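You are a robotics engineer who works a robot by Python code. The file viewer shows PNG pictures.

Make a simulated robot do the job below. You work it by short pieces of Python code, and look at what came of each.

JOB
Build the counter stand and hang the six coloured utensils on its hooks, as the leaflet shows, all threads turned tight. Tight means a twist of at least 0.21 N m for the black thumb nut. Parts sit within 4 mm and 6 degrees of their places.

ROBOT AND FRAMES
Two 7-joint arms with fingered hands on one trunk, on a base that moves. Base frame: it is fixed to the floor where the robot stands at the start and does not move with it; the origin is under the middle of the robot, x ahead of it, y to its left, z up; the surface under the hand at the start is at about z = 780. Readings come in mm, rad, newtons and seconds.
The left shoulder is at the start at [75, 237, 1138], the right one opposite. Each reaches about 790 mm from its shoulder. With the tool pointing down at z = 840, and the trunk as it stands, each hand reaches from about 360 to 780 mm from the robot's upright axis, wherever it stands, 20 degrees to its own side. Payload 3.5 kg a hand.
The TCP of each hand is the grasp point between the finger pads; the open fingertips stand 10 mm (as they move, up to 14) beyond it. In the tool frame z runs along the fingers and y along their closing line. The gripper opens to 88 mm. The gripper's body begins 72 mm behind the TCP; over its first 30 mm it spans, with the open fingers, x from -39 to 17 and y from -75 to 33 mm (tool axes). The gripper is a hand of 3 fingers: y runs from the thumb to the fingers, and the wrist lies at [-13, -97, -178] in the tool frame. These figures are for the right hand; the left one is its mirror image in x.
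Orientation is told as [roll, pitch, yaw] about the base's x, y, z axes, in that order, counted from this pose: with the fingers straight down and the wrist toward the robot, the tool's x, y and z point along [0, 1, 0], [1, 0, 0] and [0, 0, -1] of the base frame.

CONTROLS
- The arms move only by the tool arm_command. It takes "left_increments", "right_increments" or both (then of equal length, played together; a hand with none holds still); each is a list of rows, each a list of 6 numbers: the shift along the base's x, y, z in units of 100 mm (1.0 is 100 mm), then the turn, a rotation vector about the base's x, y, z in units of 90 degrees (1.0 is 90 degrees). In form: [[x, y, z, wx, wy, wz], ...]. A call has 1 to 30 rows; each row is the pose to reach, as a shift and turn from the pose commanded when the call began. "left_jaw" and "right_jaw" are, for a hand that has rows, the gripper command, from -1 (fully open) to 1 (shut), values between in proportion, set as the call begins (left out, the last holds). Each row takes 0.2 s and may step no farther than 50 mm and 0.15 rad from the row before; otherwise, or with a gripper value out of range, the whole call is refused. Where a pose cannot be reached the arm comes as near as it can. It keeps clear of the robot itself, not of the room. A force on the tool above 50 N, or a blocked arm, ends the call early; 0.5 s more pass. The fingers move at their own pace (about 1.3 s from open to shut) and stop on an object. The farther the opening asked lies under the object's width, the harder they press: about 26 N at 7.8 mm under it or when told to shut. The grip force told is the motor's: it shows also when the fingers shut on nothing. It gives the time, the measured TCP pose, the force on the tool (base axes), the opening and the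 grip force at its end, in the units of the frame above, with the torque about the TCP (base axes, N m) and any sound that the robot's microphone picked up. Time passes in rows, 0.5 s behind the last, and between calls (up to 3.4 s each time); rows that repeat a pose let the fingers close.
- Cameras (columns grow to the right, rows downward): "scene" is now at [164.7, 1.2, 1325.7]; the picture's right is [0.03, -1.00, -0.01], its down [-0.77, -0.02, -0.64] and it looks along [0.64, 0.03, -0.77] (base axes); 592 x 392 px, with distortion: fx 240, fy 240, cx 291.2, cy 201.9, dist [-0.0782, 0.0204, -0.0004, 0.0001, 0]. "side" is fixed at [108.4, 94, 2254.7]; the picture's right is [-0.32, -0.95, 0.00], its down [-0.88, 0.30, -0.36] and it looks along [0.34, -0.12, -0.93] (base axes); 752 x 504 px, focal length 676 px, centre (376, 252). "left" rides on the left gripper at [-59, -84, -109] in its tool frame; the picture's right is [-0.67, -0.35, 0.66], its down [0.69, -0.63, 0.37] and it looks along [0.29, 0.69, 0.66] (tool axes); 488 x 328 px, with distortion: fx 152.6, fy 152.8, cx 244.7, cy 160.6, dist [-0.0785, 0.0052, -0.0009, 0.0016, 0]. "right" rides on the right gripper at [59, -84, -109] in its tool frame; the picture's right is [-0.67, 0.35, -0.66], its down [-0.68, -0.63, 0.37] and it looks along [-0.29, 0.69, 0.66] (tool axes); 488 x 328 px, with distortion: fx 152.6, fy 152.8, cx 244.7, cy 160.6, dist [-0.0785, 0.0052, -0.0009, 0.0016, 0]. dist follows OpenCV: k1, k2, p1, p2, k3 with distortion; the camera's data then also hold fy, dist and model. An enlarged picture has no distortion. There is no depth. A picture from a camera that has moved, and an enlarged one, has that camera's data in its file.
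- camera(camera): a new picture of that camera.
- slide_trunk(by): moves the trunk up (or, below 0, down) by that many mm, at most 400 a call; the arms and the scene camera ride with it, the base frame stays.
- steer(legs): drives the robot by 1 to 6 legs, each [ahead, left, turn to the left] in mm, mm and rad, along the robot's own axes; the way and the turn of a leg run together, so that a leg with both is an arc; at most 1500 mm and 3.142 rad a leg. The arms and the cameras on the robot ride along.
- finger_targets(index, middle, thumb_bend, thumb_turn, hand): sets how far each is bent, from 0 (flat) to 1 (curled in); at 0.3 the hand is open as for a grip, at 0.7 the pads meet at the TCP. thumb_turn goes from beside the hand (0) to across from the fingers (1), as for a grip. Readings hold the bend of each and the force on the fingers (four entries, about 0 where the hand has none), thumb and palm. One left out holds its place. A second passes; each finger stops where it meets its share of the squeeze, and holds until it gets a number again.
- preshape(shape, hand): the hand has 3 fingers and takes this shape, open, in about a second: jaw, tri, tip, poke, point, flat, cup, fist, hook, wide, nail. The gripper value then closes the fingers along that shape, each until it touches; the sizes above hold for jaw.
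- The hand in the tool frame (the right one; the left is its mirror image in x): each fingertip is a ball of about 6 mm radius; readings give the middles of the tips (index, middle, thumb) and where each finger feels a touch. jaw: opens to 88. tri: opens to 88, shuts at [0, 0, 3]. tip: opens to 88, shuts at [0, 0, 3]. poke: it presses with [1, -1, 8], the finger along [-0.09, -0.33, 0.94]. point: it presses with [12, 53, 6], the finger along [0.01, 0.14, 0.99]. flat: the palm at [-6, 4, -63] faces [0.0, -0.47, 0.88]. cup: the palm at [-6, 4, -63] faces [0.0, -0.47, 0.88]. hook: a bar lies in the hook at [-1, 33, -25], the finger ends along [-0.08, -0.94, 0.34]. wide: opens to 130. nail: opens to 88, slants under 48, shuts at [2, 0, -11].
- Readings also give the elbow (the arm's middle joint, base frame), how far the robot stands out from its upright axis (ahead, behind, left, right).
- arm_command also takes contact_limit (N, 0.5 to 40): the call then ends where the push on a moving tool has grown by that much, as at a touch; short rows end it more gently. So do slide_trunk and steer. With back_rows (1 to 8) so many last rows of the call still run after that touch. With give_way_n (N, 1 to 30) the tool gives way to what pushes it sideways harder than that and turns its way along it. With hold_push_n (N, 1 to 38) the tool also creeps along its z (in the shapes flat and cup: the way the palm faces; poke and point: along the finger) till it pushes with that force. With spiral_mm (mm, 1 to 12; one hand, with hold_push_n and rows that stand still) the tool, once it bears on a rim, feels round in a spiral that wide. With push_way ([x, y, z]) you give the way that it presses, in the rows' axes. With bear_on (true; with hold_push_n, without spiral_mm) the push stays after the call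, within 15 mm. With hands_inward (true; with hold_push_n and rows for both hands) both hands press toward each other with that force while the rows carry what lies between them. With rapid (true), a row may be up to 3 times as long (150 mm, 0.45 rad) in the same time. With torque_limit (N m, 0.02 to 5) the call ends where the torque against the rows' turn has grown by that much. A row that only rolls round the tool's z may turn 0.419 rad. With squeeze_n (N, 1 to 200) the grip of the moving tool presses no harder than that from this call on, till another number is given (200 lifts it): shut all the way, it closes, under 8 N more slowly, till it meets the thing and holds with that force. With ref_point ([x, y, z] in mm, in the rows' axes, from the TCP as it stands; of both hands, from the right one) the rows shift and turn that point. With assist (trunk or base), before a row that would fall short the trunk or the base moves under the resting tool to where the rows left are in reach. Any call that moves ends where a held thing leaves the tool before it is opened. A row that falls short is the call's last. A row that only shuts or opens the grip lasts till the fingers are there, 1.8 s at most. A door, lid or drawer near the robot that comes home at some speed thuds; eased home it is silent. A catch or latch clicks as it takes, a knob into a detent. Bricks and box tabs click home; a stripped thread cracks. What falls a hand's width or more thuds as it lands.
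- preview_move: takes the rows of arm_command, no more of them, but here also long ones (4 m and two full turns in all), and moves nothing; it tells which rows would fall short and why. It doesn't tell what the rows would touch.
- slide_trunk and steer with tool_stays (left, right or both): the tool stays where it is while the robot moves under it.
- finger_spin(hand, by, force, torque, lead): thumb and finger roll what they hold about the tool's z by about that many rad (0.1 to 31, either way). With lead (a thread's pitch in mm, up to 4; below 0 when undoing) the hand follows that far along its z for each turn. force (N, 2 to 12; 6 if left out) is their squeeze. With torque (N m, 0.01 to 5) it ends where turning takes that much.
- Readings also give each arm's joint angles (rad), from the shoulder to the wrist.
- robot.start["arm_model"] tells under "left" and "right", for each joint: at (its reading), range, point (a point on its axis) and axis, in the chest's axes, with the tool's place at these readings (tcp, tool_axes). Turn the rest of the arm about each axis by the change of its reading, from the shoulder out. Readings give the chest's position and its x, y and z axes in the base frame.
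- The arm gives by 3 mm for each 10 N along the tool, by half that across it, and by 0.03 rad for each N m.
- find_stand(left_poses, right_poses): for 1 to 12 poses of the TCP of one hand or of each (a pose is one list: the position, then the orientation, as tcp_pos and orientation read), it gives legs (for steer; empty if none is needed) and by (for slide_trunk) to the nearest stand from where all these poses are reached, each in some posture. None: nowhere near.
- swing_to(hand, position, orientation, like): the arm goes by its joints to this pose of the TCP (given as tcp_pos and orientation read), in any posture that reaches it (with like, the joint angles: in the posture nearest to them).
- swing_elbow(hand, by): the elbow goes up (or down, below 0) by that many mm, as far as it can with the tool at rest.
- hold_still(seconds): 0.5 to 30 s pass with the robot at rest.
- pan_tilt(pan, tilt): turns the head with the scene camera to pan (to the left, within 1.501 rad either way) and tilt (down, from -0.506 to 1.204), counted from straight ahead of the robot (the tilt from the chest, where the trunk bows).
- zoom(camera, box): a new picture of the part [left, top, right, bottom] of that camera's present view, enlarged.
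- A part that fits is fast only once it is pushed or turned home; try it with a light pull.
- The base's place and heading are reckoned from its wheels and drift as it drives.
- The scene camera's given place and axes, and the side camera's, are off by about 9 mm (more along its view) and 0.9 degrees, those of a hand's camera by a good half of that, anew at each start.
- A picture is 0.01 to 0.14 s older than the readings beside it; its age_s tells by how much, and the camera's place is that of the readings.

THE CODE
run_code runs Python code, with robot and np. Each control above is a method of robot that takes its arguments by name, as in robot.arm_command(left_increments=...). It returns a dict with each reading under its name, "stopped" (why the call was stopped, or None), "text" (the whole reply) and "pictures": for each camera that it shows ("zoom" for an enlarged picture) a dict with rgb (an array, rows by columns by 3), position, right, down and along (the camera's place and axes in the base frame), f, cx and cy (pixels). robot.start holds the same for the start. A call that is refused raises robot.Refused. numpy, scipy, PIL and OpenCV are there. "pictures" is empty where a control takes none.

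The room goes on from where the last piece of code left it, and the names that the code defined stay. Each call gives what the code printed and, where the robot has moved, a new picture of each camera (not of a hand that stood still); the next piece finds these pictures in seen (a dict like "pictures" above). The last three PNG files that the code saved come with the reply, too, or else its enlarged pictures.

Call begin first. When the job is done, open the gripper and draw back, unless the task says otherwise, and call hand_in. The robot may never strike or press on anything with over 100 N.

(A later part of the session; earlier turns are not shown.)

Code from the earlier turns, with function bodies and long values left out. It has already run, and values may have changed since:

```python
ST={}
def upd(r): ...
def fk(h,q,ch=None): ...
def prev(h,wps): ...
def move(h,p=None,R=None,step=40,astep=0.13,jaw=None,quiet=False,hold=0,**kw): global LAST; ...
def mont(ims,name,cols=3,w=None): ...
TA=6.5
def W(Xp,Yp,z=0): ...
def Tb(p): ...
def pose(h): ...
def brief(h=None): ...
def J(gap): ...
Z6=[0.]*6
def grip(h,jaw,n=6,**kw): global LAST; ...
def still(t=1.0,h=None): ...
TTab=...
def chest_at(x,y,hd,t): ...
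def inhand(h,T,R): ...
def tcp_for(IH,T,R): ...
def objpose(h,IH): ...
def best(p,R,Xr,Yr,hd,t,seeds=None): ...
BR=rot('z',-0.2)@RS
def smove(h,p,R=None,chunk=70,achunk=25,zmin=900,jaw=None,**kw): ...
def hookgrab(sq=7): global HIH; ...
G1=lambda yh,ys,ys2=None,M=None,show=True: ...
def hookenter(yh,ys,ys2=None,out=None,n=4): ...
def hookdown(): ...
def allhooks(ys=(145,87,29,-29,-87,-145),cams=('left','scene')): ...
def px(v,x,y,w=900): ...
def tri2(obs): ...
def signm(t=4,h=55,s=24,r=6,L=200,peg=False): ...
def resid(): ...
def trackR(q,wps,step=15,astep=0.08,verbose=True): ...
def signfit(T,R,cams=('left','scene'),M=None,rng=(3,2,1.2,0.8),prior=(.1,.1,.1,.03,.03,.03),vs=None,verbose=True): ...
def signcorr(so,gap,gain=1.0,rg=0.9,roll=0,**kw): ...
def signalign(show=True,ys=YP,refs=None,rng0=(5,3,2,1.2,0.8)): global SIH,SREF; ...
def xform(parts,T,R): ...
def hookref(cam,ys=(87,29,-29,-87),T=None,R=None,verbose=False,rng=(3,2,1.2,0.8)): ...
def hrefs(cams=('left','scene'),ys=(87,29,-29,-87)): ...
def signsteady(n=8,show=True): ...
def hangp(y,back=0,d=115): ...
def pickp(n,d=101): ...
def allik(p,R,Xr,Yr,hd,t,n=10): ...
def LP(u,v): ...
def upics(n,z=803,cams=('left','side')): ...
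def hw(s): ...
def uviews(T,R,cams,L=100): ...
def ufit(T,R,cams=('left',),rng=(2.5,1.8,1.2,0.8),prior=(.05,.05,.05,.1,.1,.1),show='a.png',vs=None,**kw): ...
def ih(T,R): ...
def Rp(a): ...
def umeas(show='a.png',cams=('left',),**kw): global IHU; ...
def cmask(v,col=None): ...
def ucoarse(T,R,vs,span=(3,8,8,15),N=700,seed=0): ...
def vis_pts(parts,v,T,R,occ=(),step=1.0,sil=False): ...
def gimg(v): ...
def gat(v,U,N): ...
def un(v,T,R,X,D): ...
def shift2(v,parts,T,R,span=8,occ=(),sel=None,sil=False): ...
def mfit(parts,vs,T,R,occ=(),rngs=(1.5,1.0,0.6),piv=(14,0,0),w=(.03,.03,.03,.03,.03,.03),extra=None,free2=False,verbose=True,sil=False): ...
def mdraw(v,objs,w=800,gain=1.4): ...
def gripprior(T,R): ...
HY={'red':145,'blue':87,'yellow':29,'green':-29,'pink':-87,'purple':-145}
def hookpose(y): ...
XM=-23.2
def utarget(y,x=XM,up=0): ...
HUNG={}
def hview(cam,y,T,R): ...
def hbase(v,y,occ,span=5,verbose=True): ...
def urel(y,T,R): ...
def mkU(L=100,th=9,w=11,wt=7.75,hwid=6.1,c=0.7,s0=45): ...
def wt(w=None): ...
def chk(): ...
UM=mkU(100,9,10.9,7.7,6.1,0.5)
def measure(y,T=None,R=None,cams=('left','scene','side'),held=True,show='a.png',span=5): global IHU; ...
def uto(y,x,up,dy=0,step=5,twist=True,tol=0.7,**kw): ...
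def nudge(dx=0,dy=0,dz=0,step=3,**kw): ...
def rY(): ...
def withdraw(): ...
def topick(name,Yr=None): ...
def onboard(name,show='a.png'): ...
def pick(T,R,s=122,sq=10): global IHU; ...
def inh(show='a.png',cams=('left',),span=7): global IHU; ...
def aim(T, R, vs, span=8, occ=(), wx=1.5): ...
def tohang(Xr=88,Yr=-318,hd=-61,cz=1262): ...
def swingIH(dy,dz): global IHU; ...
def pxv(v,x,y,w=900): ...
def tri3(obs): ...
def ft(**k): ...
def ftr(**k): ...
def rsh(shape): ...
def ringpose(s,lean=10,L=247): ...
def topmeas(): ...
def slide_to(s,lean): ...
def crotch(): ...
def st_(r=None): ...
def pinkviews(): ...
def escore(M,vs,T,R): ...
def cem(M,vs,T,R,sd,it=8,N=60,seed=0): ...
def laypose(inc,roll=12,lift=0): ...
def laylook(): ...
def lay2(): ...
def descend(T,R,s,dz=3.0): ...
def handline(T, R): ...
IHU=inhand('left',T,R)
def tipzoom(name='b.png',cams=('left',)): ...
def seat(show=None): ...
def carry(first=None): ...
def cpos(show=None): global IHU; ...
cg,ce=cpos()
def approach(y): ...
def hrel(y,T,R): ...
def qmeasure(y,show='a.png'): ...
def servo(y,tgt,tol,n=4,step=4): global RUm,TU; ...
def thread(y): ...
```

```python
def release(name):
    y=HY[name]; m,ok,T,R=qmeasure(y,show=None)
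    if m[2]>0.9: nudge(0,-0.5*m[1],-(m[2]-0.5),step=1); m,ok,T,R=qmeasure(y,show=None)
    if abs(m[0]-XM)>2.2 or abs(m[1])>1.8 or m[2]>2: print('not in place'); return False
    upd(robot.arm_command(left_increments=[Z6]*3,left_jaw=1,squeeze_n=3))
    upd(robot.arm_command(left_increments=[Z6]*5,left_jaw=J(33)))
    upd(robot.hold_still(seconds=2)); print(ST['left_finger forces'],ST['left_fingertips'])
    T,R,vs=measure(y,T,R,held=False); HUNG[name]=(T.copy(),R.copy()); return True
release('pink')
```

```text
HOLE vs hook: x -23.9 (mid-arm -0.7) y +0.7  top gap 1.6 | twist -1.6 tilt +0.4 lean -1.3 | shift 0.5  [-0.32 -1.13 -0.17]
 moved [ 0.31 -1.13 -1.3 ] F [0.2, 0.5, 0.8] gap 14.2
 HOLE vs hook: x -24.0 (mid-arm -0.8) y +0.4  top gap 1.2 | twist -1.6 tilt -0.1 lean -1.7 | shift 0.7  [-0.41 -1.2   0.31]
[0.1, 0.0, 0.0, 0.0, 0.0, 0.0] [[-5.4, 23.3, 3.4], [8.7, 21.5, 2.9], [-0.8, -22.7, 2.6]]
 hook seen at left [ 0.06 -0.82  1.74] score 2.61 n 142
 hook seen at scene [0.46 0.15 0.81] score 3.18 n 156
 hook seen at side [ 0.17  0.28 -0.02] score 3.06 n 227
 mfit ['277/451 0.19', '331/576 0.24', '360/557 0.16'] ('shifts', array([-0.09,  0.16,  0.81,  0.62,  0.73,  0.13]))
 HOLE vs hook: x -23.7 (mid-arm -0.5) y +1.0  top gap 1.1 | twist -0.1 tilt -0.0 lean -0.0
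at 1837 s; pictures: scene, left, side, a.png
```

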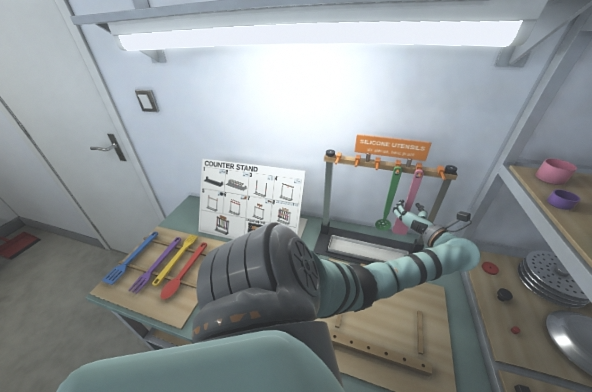

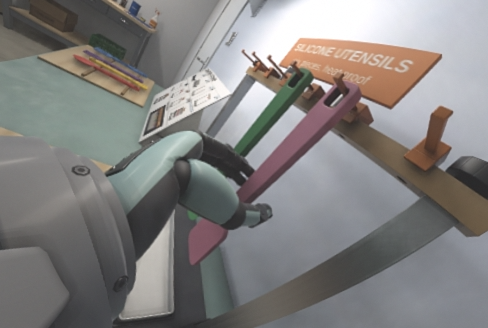

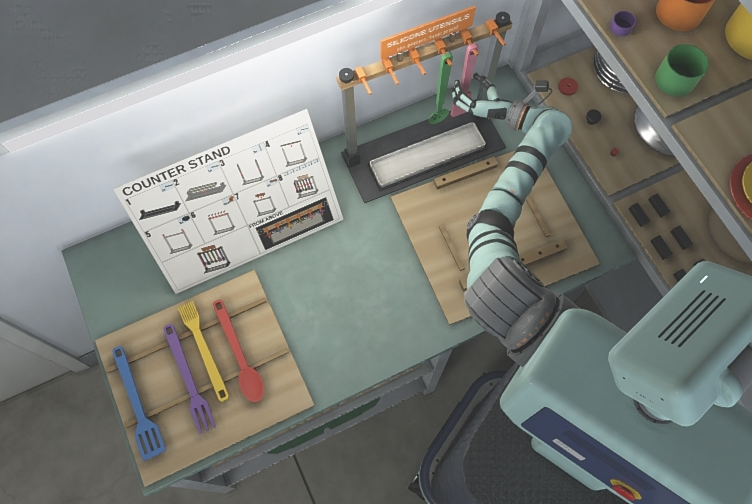

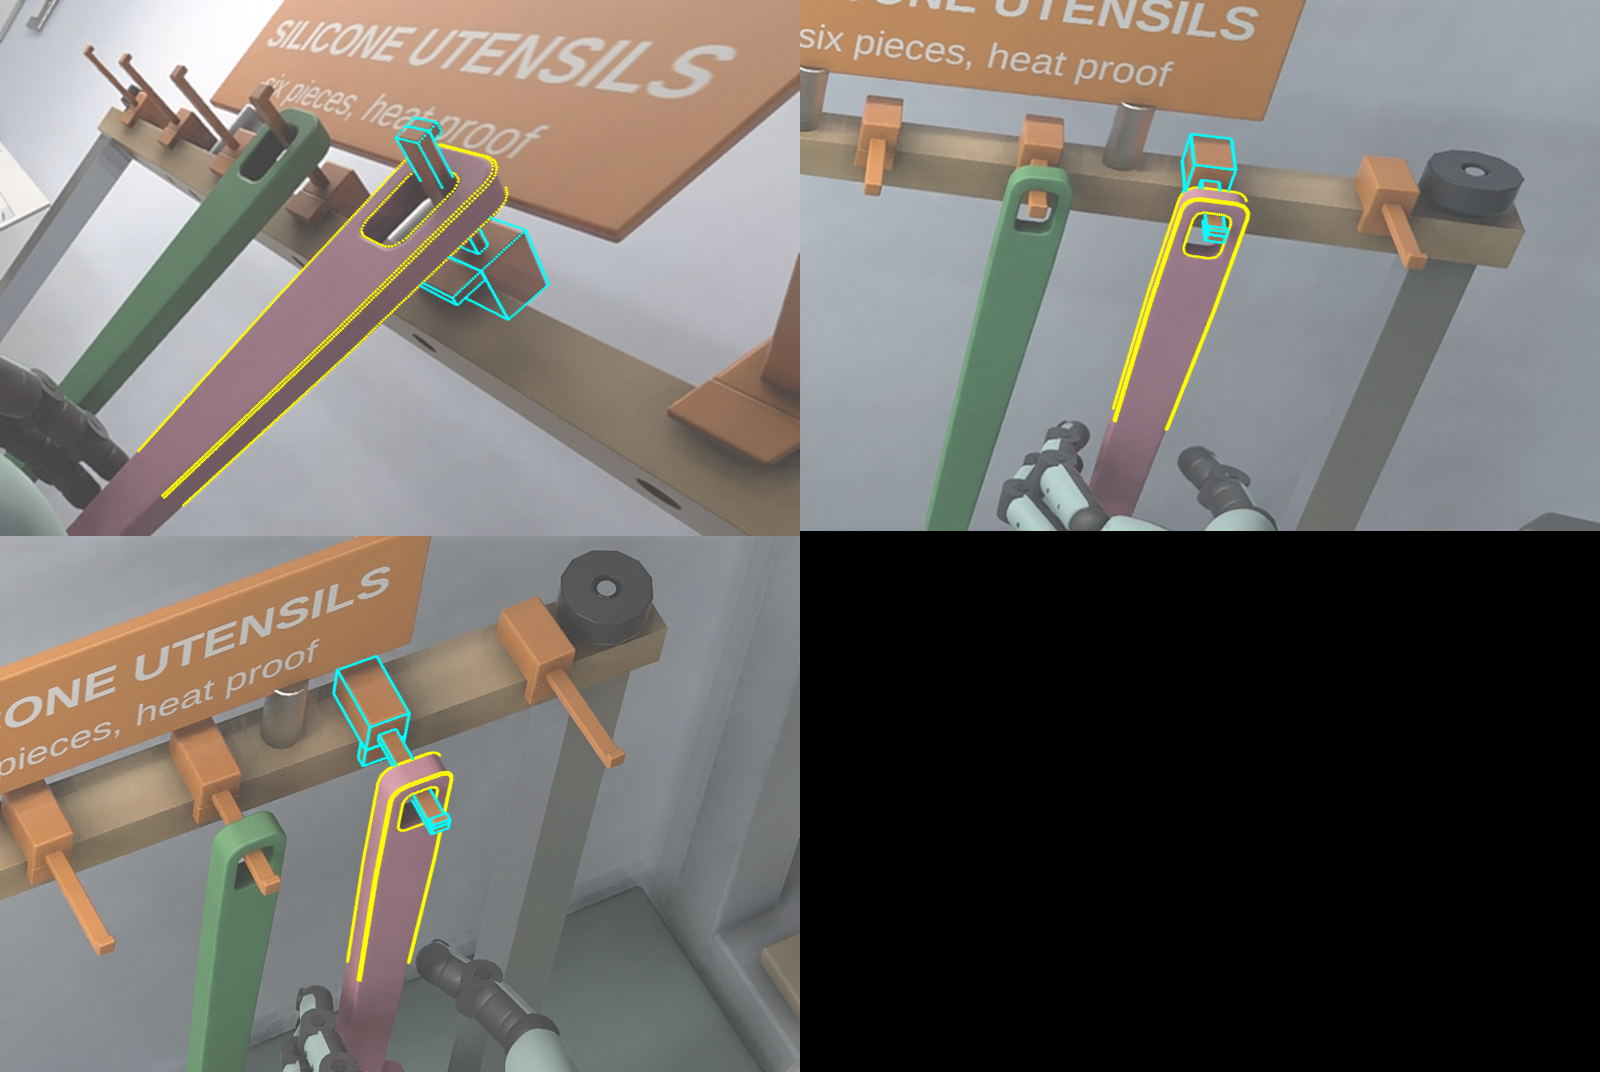

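```python
import inspect
p,Q=pose('left'); print(p,Q, ST['left_fingertips'],ST['left_finger forces'])
T,R=HUNG['pink']; print(inhand('left',T,R))
print(BR.T@Q)
```

```text
[ 872.17 -379.53 1016.8 ] [[-0.08 -0.12  0.99]
 [-0.02  0.99  0.12]
 [-1.   -0.01 -0.08]] [[-5.4, 23.3, 3.4], [8.7, 21.5, 2.9], [-0.8, -22.7, 2.6]] [0.1, 0.0, 0.0, 0.0, 0.0, 0.0]
(array([-116.92,    1.06,   -8.95]), array([[ 1.  , -0.02, -0.08],
       [ 0.01,  1.  , -0.06],
       [ 0.08,  0.05,  1.  ]]))
[[-0.08 -0.06  1.  ]
 [-0.02  1.    0.06]
 [-1.   -0.01 -0.08]]
at 1837 s; pictures: none, as the robot has not moved
```

```python
nudge(0,2,0); withdraw(); brief('left')
T,R,vs=measure(-87,*HUNG['pink'],cams=('scene','side'),held=False)
```

```text
moved [-0.47  1.74  0.8 ] F [0.1, 0.3, -0.2] gap 32.1
 moved [-30.1   -0.18  -1.3 ] F [0.2, -0.1, 0.4] gap 32.2
 moved [-70.26   1.91   1.9 ] F [-0.4, 0.1, -0.2] gap 32.2
left: p=[ 721.75 -192.17 1010.3 ] rpy=[-90.01  -0.29  94.02] F=[ 0.4 -0.1 -0.3] T=[-0.01, 0.02, 0.0] gap=32.2 grip=0.0 el=[391. -61. 992.] q=[-0.26, 0.41, 0.03, 2.0, 1.21, 2.17, -0.88]
left: p=[ 721.75 -192.17 1010.3 ] rpy=[-90.01  -0.29  94.02] F=[ 0.4 -0.1 -0.3] T=[-0.01, 0.02, 0.0] gap=32.2 grip=0.0 el=[391. -61. 992.] q=[-0.26, 0.41, 0.03, 2.0, 1.21, 2.17, -0.88]
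 hook seen at scene [ 0.29 -0.65  0.81] score 3.19 n 156
 hook seen at side [0.22 0.28 0.02] score 3.05 n 231
 mfit ['367/577 0.20', '365/562 0.18'] ('shifts', array([ 0.48,  1.38, -0.18, -0.29]))
 HOLE vs hook: x -26.0 (mid-arm -2.8) y +1.5  top gap 3.2 | twist -1.3 tilt +0.2 lean +0.1
at 1843 s; pictures: scene, left, side, a.png
```

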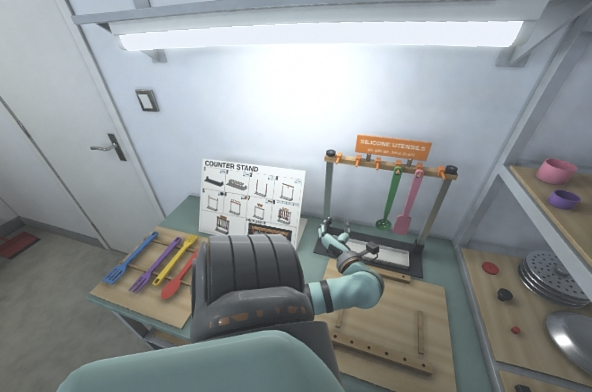

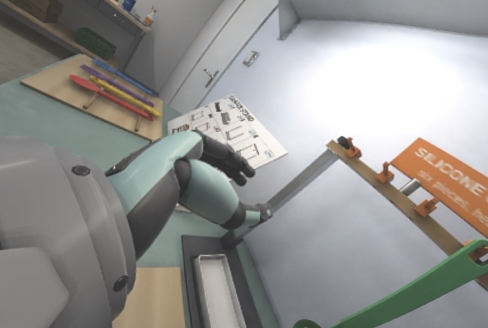

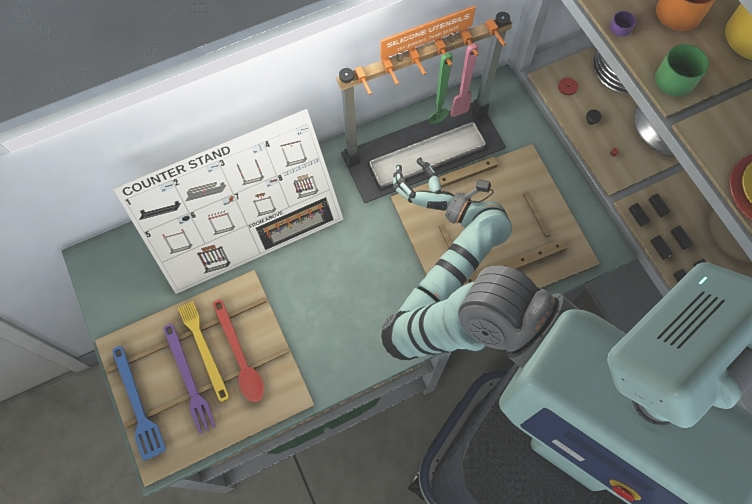

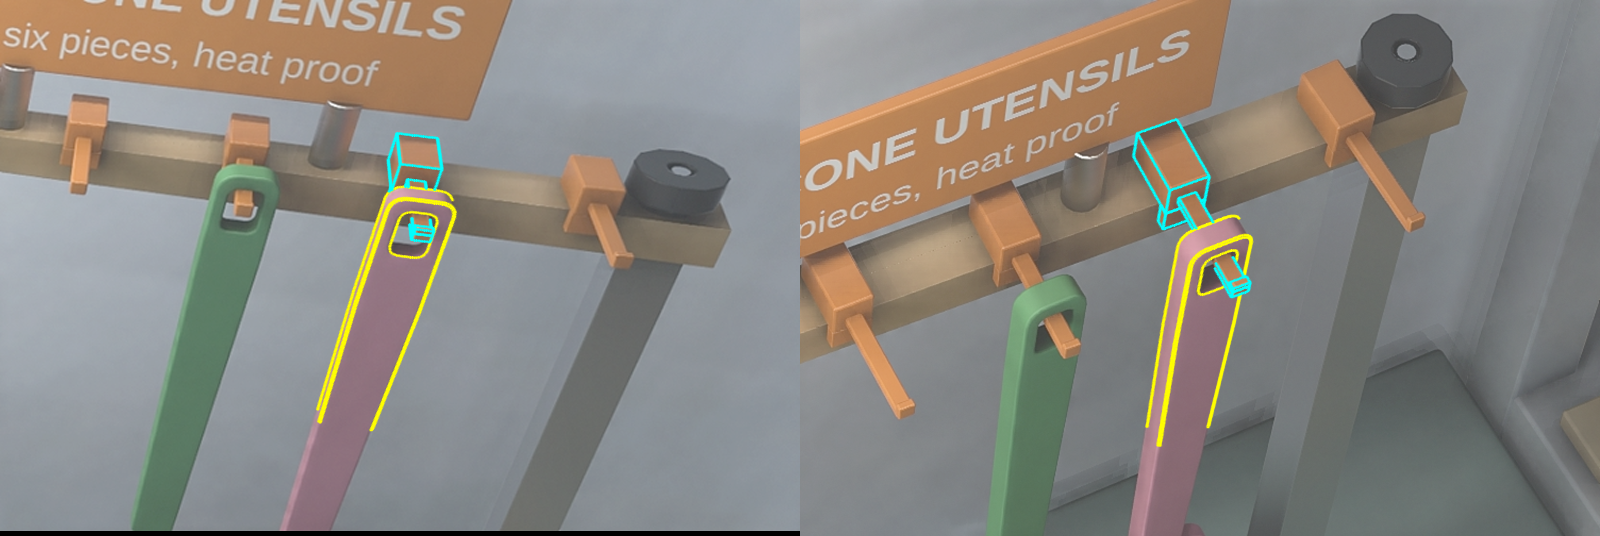

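```python
topick('purple'); brief('left'); TB_,RB_=onboard('purple')
```

```text
robot [ 54.38 -96.97 -53.51] None [303.0, 263.0, 578.0, 467.0]
 table frame [  43.05 -102.5 ] -60.01303732376786
register n 60 WT [  4.91  -1.32 -10.14] nuis [-0.   -0.06 -0.3  -0.57  0.16 -0.21] res 0.04
left: p=[ 590.82  115.14 1021.  ] rpy=[-44.98  -0.06  95.39] F=[ 0.1 -0.3  0.6] T=[-0.02, 0.0, -0.01] gap=32.2 grip=0.1 el=[ 248.  166. 1042.] q=[-0.41, 0.21, 0.41, 2.33, 1.68, 2.3, -1.74]
left: p=[549.78 298.67 949.4 ] rpy=[-15.3   -0.11  96.54] F=[-0.3  0.  -1.3] T=[-0.01, 0.03, -0.01] gap=32.2 grip=0.2 el=[ 218.  250. 1099.] q=[-0.68, 0.31, 0.81, 2.03, 2.44, 2.11, -1.94]
left: p=[512.66 385.55 866.1 ] rpy=[ 0.06 -0.11 96.54] F=[ 0.3 -0.5 -0.8] T=[0.01, 0.02, 0.02] gap=31.8 grip=0.0 el=[ 232.  241. 1090.] q=[-0.62, 0.31, 0.93, 1.59, 2.61, 1.83, -2.09]
left: p=[512.66 385.55 866.1 ] rpy=[ 0.06 -0.11 96.54] F=[ 0.3 -0.5 -0.8] T=[0.01, 0.02, 0.02] gap=31.8 grip=0.0 el=[ 232.  241. 1090.] q=[-0.62, 0.31, 0.93, 1.59, 2.61, 1.83, -2.09]
  seen left [ 0.08  0.97 -1.08] 2.93
  seen side [ 0.66 -0.07  0.22] 3.21
 mfit ['322/567 0.21'] 
 end [631.41 402.05 801.26] yaw 96.28668233518957  vs first guess [-0.16  1.4  -0.26]
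at 1855 s; pictures: scene, right, left, side, a.png
```

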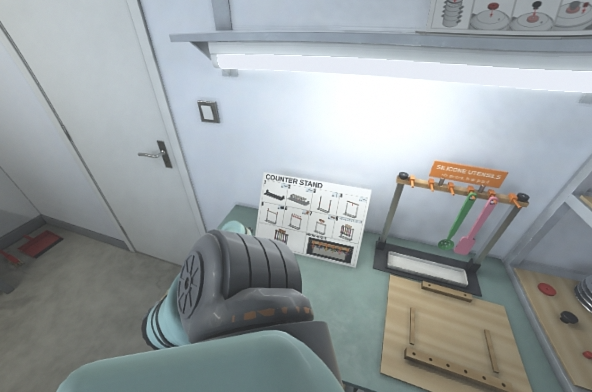

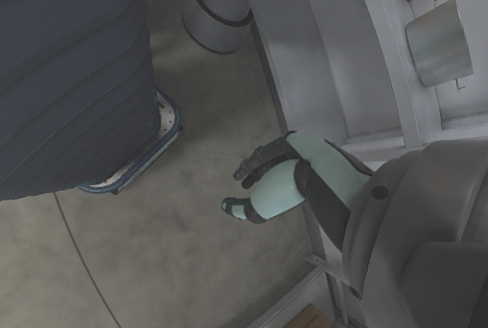

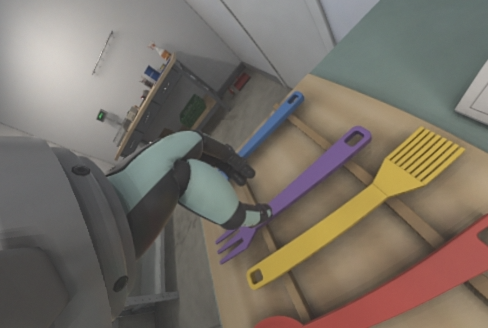

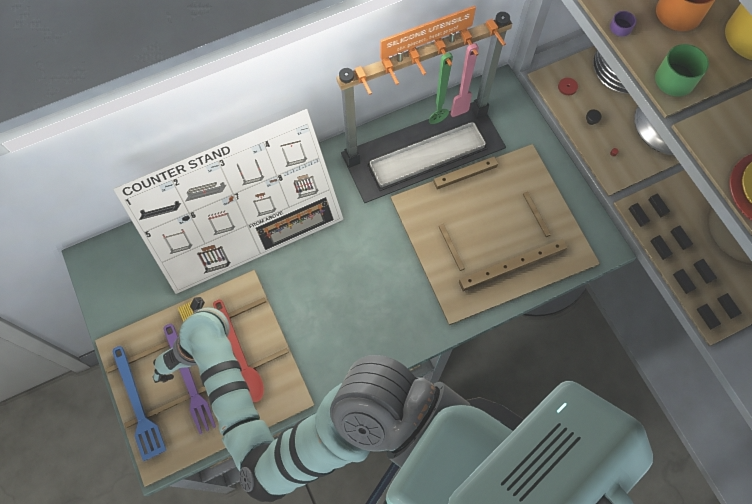

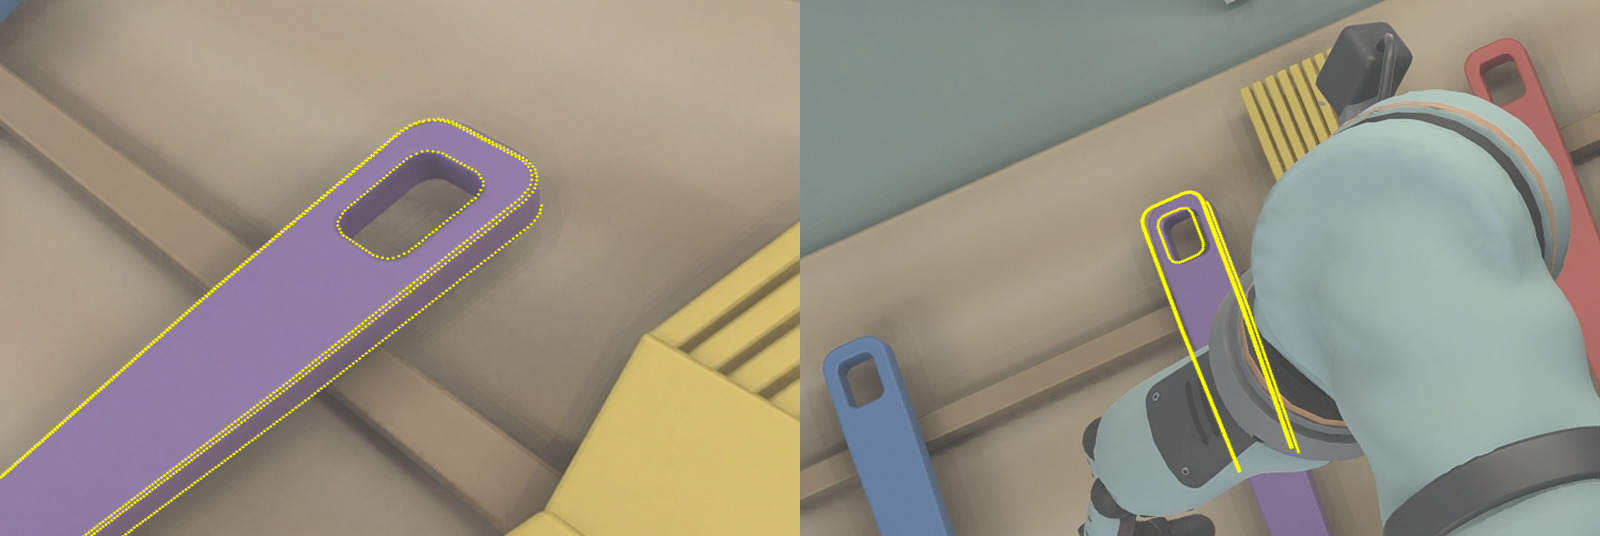

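```python
print(TTab)
IHg=(np.array([-118,0,3.]),np.eye(3))
Tt,Rt=utarget(-145,XM+4,8); tp,tQ=tcp_for(IHg,Tt,Rt); print(Tb(tp))
tz=lambda cz: float(np.interp(cz,TTab[::1,2],TTab[::1,0])) if TTab[0,2]<TTab[-1,2] else float(np.interp(cz,TTab[::-1,2],TTab[::-1,0]))
for Xr,Yr,hd,cz in [(88,-314,-61,1262),(90,-328,-61,1262),(90,-328,-66,1262),(90,-328,-72,1262),(90,-328,-80,1262),(90,-328,-66,1220),(90,-328,-72,1220),(90,-328,-66,1180),(90,-328,-55,1180),(98,-328,-66,1262)]:
    e,q,m=best(tp,tQ,Xr,Yr,hd,tz(cz),seeds=[[0.3,0.3,0.15,1.4,1.2,1.9,-0.8]])
    c=W(Xr,Yr); ch=chest_at(c[0],c[1],hd+TA,tz(cz))
    print(Xr,Yr,hd,cz,'e %.1f'%e,q.round(2),'m %.2f'%m,Tb(fk('left',q,ch)[2][3]).round())
```

```text
[[-210.    127.    889.7    30.4 ]
 [-140.     85.8   979.1    21.7 ]
 [ -70.     49.7  1061.4    14.65]
 [   0.     21.6  1135.4     9.03]
 [  77.     -5.   1214.4     4.25]
 [ 157.    -21.   1296.2     1.2 ]
 [ 232.    -26.   1372.1     0.07]]
[ 822.86 -534.61 1022.85]
88 -314 -61 1262 e 0.0 [ 0.79  0.2   0.4   0.71  0.96  1.76 -0.44] m 0.60 [ 458. -409. 1068.]
90 -328 -61 1262 e 0.0 [ 0.72  0.2   0.36  0.83  1.01  1.76 -0.5 ] m 0.60 [ 456. -407. 1052.]
90 -328 -66 1262 e 0.0 [ 0.62  0.21  0.45  0.99  1.02  1.73 -0.55] m 0.61 [ 450. -410. 1032.]
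90 -328 -72 1262 e 0.0 [ 0.51  0.23  0.56  1.14  1.04  1.69 -0.6 ] m 0.63 [ 443. -415. 1015.]
90 -328 -80 1262 e 0.0 [ 0.39  0.24  0.71  1.3   1.08  1.63 -0.63] m 0.64 [ 434. -424.  998.]
90 -328 -66 1220 e 0.0 [ 0.61  0.21  0.44  1.2   1.05  1.73 -0.73] m 0.61 [ 450. -410.  983.]
90 -328 -72 1220 e 0.0 [ 0.52  0.23  0.56  1.32  1.07  1.69 -0.76] m 0.63 [ 444. -419.  968.]
90 -328 -66 1180 e 0.0 [ 0.63  0.21  0.46  1.37  1.08  1.73 -0.89] m 0.62 [ 453. -418.  938.]
90 -328 -55 1180 e 0.0 [ 0.81  0.18  0.23  1.11  1.07  1.83 -0.82] m 0.58 [ 465. -400.  970.]
98 -328 -66 1262 e 0.0 [ 0.6   0.2   0.42  1.03  1.02  1.76 -0.58] m 0.60 [ 453. -406. 1028.]
at 1855 s; pictures: none, as the robot has not moved
```

```python
ok=descend(TB_,RB_,118,dz=3.2); print(ok); Tn,Rn,v=handline(TB_,RB_); mont([mdraw(v,[(UM,Tn,Rn,(255,255,0))]),tipzoom() if False else mdraw(v,[(UM,TB_,RB_,(0,255,255))])],'a.png',2)
```

```text
error in tool axes [0.11 0.92 0.03] [0.0, 0.0, 0.1, 0.1, 0.0, 0.0] [[-4.8, 21.0, 3.7], [9.0, 21.5, 2.6], [0.1, -21.6, 2.4]] [-0.511, 0.291, 0.948, 1.358, 2.613, 1.581, -1.998]
True
 mfit ['415/567 0.13'] 
 handle at the grip (tool y,z): [-1.37  2.77]  end [-116.75   -3.26   -0.26]
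at 1859 s; pictures: scene, left, side, a.png
```

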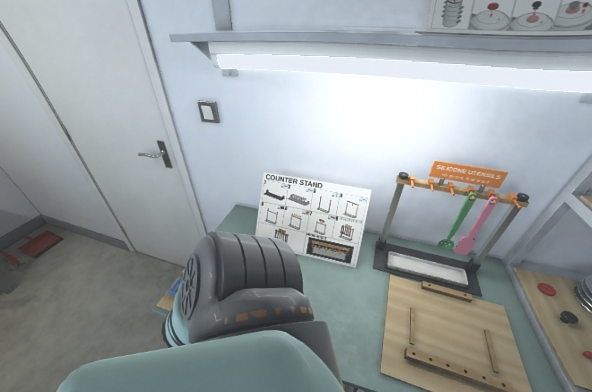

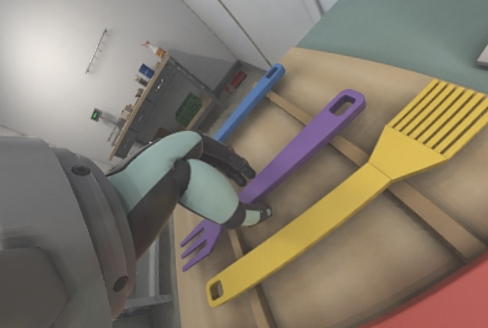

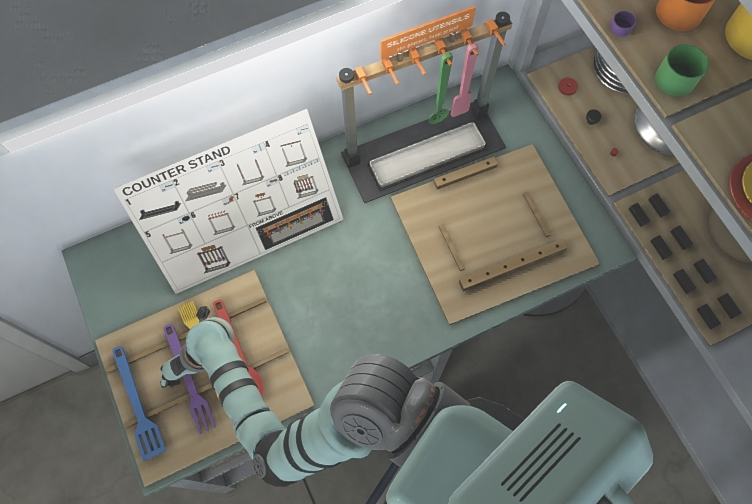

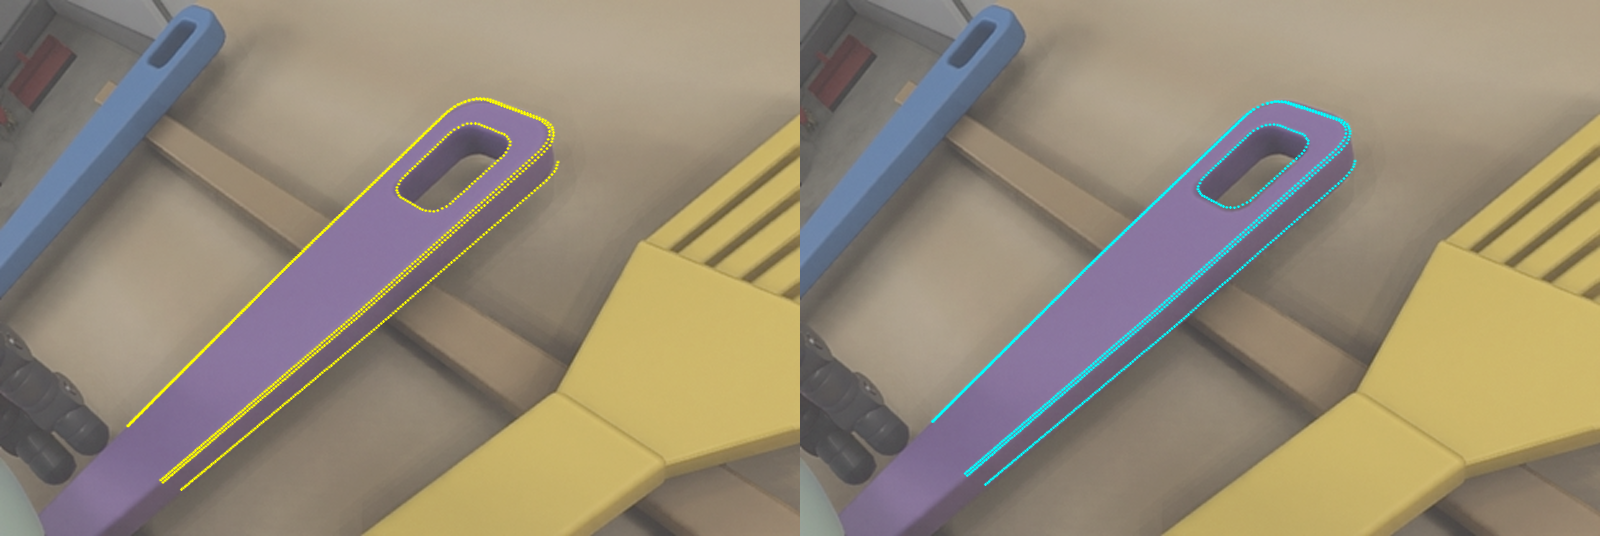

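```python
grip('left',1,n=8,squeeze_n=8); print(ST['left_finger_gap'],ST['left_finger forces'],ST['left_fingertips'],ST['left_touch'])
IHU=inhand('left',TB_,RB_); cpos()
p,Q=pose('left'); move('left',p+[0,0,10],Q,step=4,quiet=True); cpos(); T,R=inh(span=9)
```

```text
left: p=[513.91 390.13 804.6 ] rpy=[ 0.17 -0.06 96.19] F=[-0.1  0.2  0.7] T=[-0.01, -0.03, -0.04] gap=12.5 grip=8.5 el=[ 249.  214. 1067.] q=[-0.51, 0.29, 0.95, 1.36, 2.61, 1.58, -2.0]
   tips [[-5.3, 9.7, 3.7], [8.0, 10.1, 2.7], [0.7, -16.6, 2.2]] ff [6.0, 1.9, 0.1, 0.0, 8.1, 0.0] [('left_touch', [[-4.8, 6.0, 4.5], [9.3, 6.3, 2.7], [0.1, -11.9, 2.4]])]
12.5 [6.0, 1.9, 0.1, 0.0, 8.1, 0.0] [[-5.3, 9.7, 3.7], [8.0, 10.1, 2.7], [0.7, -16.6, 2.2]] [[-4.8, 6.0, 4.5], [9.3, 6.3, 2.7], [0.1, -11.9, 2.4]]
 c grip 3.99  c end 5.07  x -116.6  mid y -2.9 ff [6.0, 1.9] gap 12.5
 c grip -0.84  c end 3.45  x -116.3  mid y -2.9 ff [5.9, 2.2] gap 12.5
 aim [ 3.   -4.45  3.24]
 mfit ['436/567 0.10'] 
 in hand: end [-114.58   -5.92    5.93] rot [-0.92  1.71  0.8 ]  at grip [-0.06 -4.34  2.5 ]
at 1862 s; pictures: scene, left, side, a.png
```

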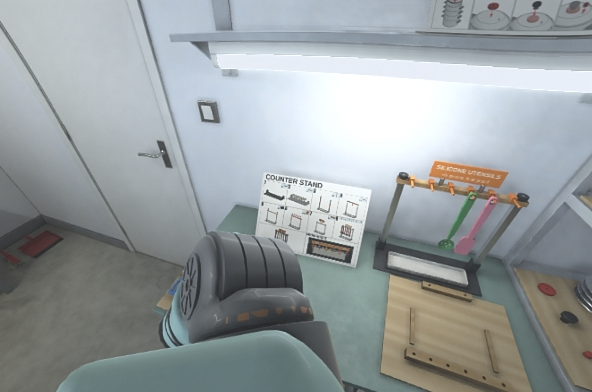

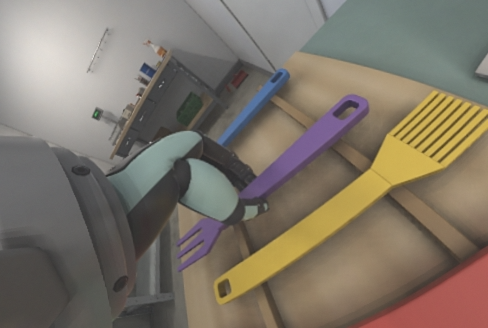

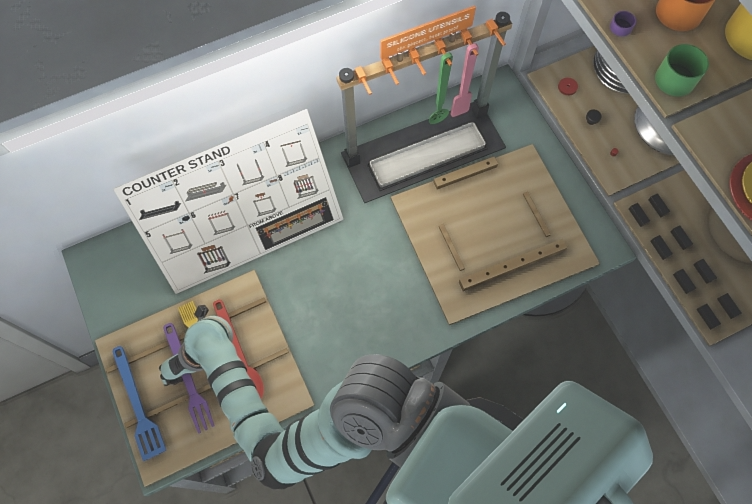

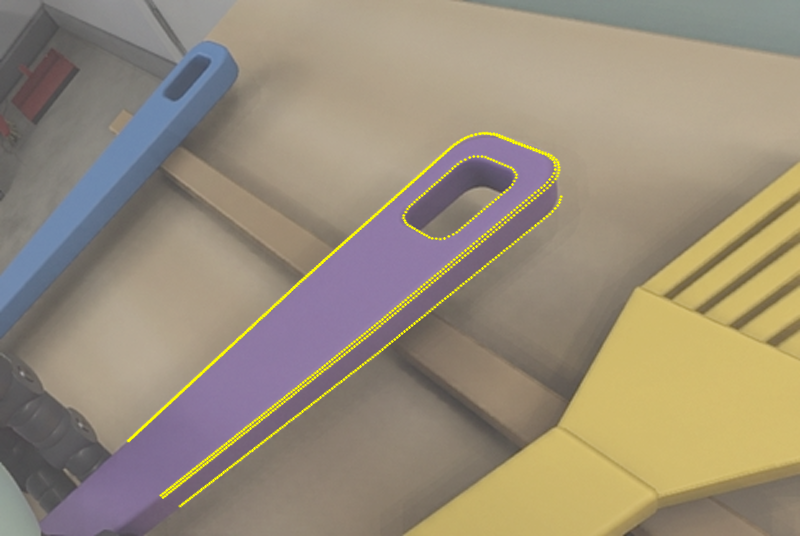

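```python
cpos(); ok=carry(); print(ok); cpos(); T,R=inh()
```

```text
c grip 5.08  c end 8.30  x -114.5  mid y -2.9 ff [5.9, 2.2] gap 12.5
 aim [-0.75  0.84 -0.55]
 mfit ['447/567 0.09'] 
 in hand: end [-116.89   -3.33    8.39] rot [-0.95  2.92  0.09]  at grip [-0.15 -3.18  2.43]
   gap 12.5 ff [5.7, 2.1, 0.0, 0.0, 7.9, 0.0]
left: p=[548.51 301.18 947.4 ] rpy=[-20.    -0.06  96.19] F=[-0.2 -0.1 -0.5] T=[0.0, -0.02, 0.01] gap=12.5 grip=8.2 el=[ 206.  213. 1072.] q=[-0.6, 0.18, 0.9, 2.06, 2.4, 1.96, -1.96]
 aim [-2.25 -1.65  1.12]
 mfit ['445/567 0.09'] 
 in hand: end [-117.82   -6.15    7.81] rot [-1.33  2.52  0.83]  at grip [-0.13 -4.51  2.6 ]
   gap 12.5 ff [5.9, 2.2, 0.0, 0.0, 8.0, 0.0]
left: p=[598.81 113.86 998.8 ] rpy=[-50.13   0.11  95.22] F=[0.7 0.1 0.5] T=[0.02, 0.0, 0.0] gap=12.5 grip=8.7 el=[ 239.  177. 1051.] q=[-0.45, 0.22, 0.34, 2.24, 1.75, 2.12, -1.45]
 aim [ 1.5  -0.84  0.55]
 mfit ['437/567 0.09'] 
 in hand: end [-117.2    -6.32    9.59] rot [-0.69  2.88  1.05]  at grip [-0.17 -4.21  3.69]
   gap 12.5 ff [5.8, 2.2, 0.0, 0.1, 8.0, 0.1]
left: p=[ 652.83   16.51 1041.7 ] rpy=[-90.13  -0.11  93.96] F=[ 0.3  0.8 -0.8] T=[-0.02, 0.01, 0.0] gap=12.4 grip=7.9 el=[ 292.  124. 1032.] q=[-0.22, 0.27, 0.07, 1.88, 1.22, 1.96, -0.73]
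 aim [-2.25  2.52 -1.62]
 mfit ['435/563 0.09'] 
 in hand: end [-117.54   -6.9     3.59] rot [3.98 1.51 1.43]  at grip [-0.08 -3.86  0.61]
   gap 12.4 ff [5.7, 2.2, 0.0, 0.0, 7.9, 0.1]
False
 c grip 3.54  c end 7.81  x -117.5  mid y -3.3 ff [5.7, 2.2] gap 12.4
 aim [0. 0. 0.]
 mfit ['430/563 0.09'] 
 in hand: end [-117.56   -6.93    3.52] rot [4.01 1.46 1.48]  at grip [-0.08 -3.8   0.63]
at 1870 s; pictures: scene, left, side, a.png
```

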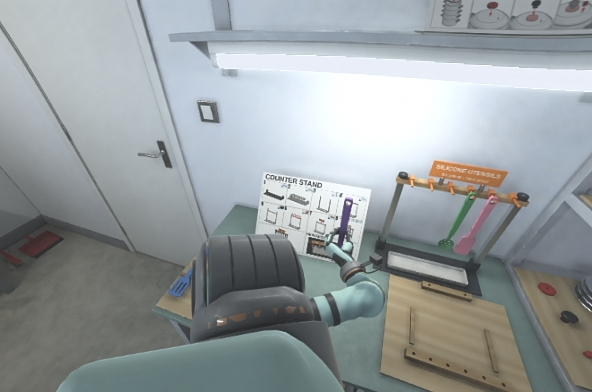

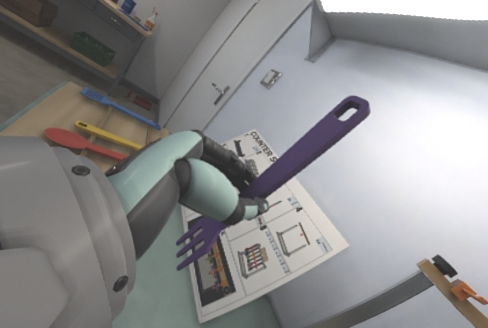

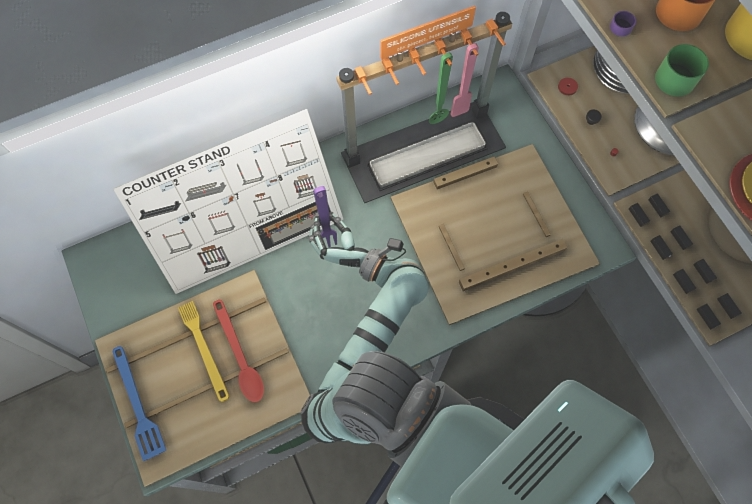

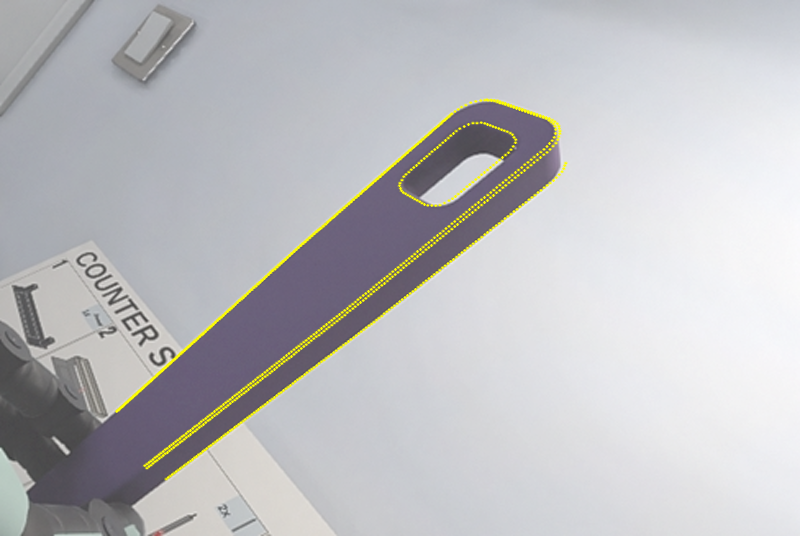

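```python
tohang(90,-326,-68,1262); cpos(); T,R=inh(cams=('left','scene','side'),span=5)
```

```text
robot [ 127.48 -310.38  -61.2 ] None [314.0, 258.0, 565.0, 468.0]
 table frame [  91.53 -322.82] -67.69996794590651
register n 72 WT [  5.63  -5.31 -11.81] nuis [ 0.    0.06  0.37 -0.5  -0.37  0.54] res 0.04
left: p=[ 733.85 -287.82  986.9 ] rpy=[-90.07  -0.11  86.24] F=[-0.2  0.  -0.3] T=[0.01, -0.02, 0.0] gap=12.4 grip=8.0 el=[ 338. -179.  963.] q=[-0.18, 0.02, 0.28, 1.92, 1.21, 1.6, -0.63]
 c grip 4.09  c end 8.49  x -115.0  mid y -3.4 ff [5.6, 2.1] gap 12.4
 aim [0.75 1.48 2.66]
 mfit ['403/566 0.12', '327/587 0.22', '440/600 0.13'] ('shifts', array([ 0.54,  0.24, -0.24, -0.17, -0.19,  0.45]))
 in hand: end [-116.91   -5.1     6.58] rot [1.76 2.76 0.62]  at grip [-0.14 -3.75  0.97]
at 1874 s; pictures: scene, right, left, side, a.png
```

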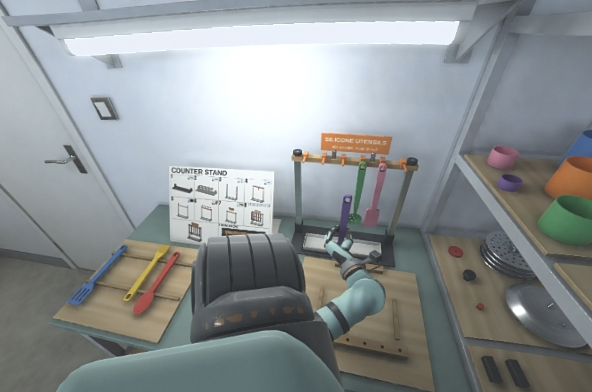

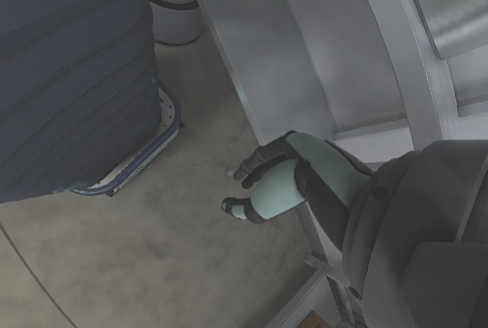

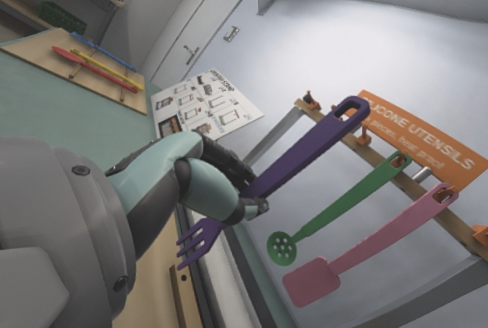

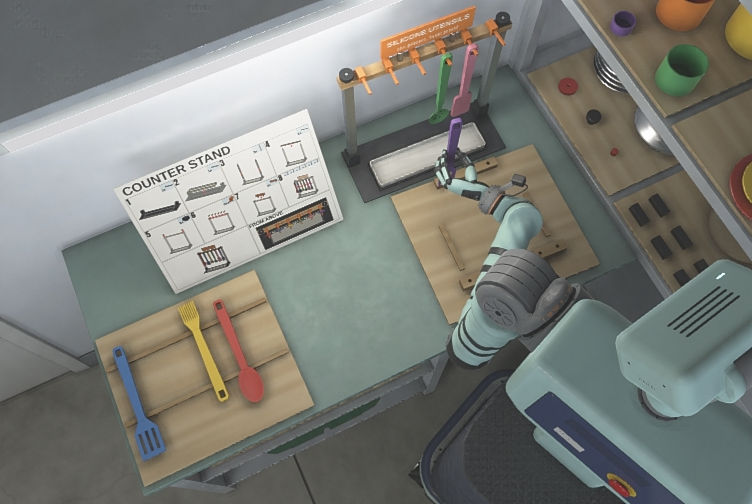

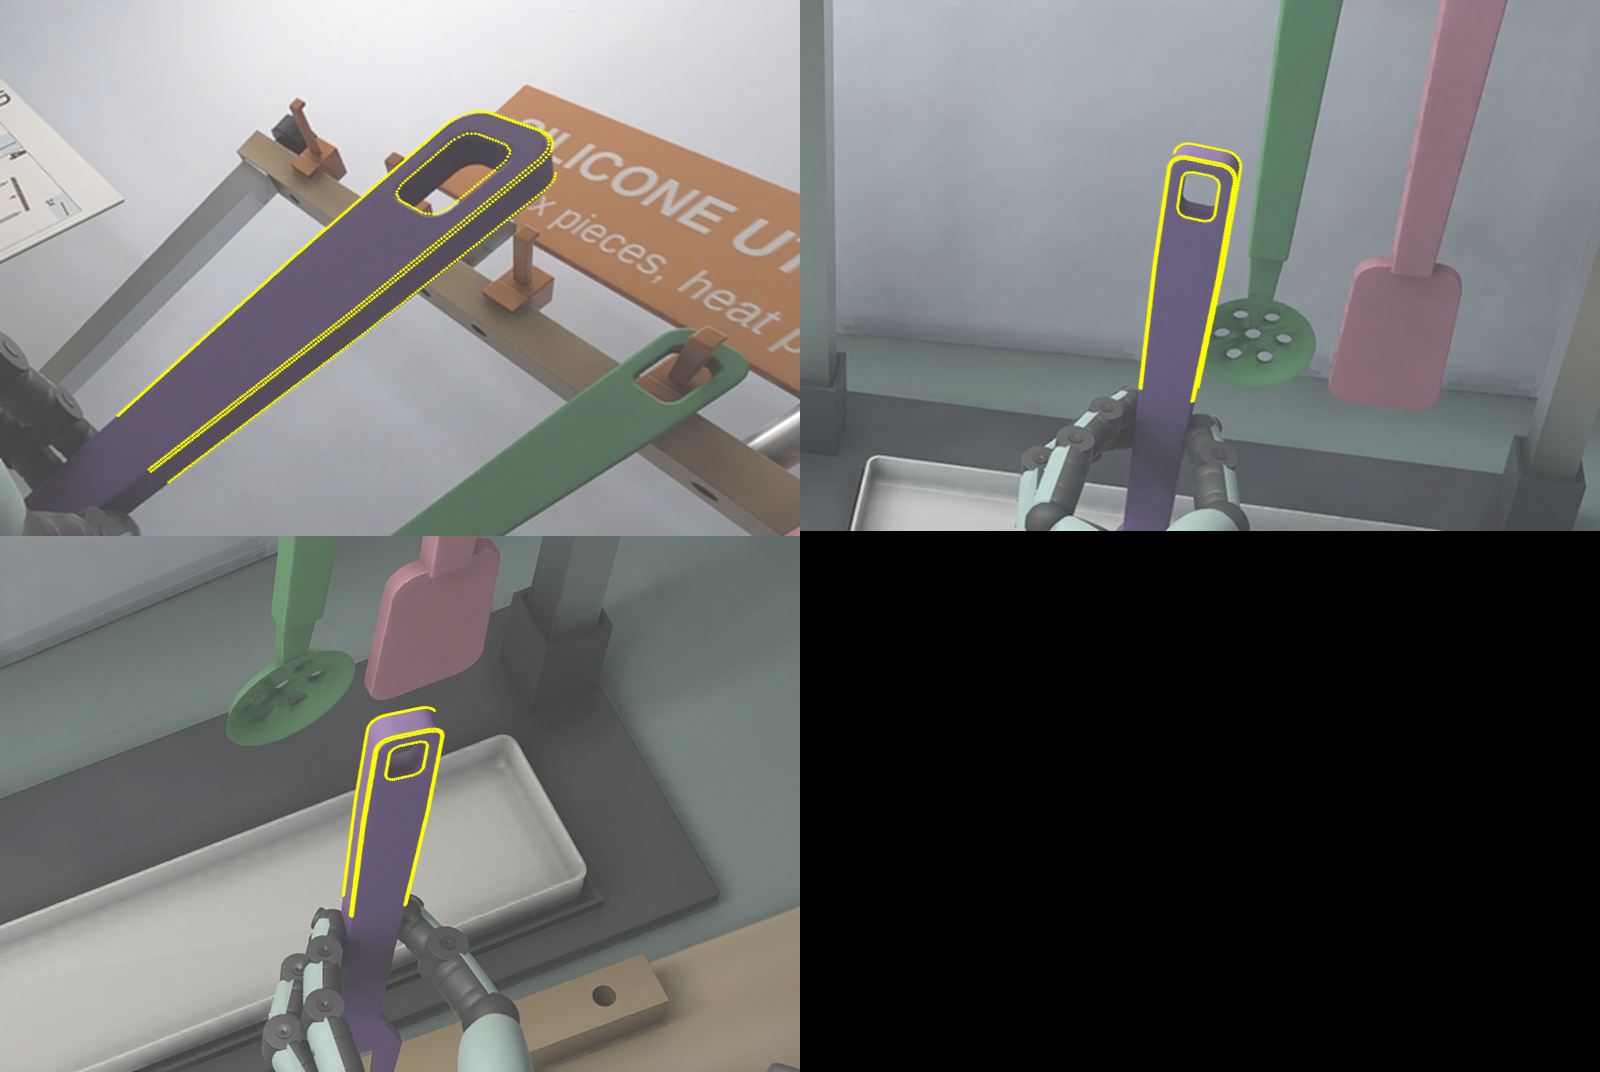

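```python
ok=approach(-145); print(ok)
if ok:
    T,R=inh(cams=('left','scene','side'),span=4,show=None); T,R,vs=measure(-145)
```

```text
every row is in reach
left: p=[ 787.32 -442.87 1021.5 ] rpy=[-92.82   0.74  95.7 ] F=[-0.6  0.  -1.1] T=[0.02, 0.0, 0.01] gap=12.9 grip=8.1 el=[ 466. -313.  993.] q=[0.4, 0.21, 0.14, 1.32, 0.92, 2.18, -0.85]
 c grip 5.25  c end 9.22  x -116.4  mid y -3.1 ff [6.4, 1.3] gap 12.9
 c grip 4.17  c end 7.90  x -115.8  mid y -3.1 ff [6.4, 1.4] gap 12.9
True
 aim [ 0.75 -1.19 -1.61]
 mfit ['384/566 0.12', '414/585 0.18', '332/546 0.17'] ('shifts', array([ 0.48, -0.11,  0.45,  0.14,  0.19,  0.71]))
 in hand: end [-116.09   -5.59    5.26] rot [0.63 1.79 0.99]  at grip [-0.07 -3.56  1.63]
 hook seen at left [-0.05 -0.39  0.95] score 3.15 n 287
 hook seen at scene [ 0.45 -0.23  0.95] score 3.10 n 278
 hook seen at side [0.32 0.23 0.1 ] score 3.01 n 260
 mfit ['402/566 0.12', '401/585 0.18', '349/546 0.17'] ('shifts', array([ 0.29, -0.12,  0.64,  0.66,  0.92,  0.4 ]))
 in hand: end [-115.26   -5.29    5.29] rot [0.9  1.8  0.97]  at grip [-0.07 -3.31  1.67]
 HOLE vs hook: x -83.3 (mid-arm -60.1) y -0.1  top gap 8.2 | twist -0.9 tilt -1.1 lean +0.3
at 1878 s; pictures: scene, left, side, a.png
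```

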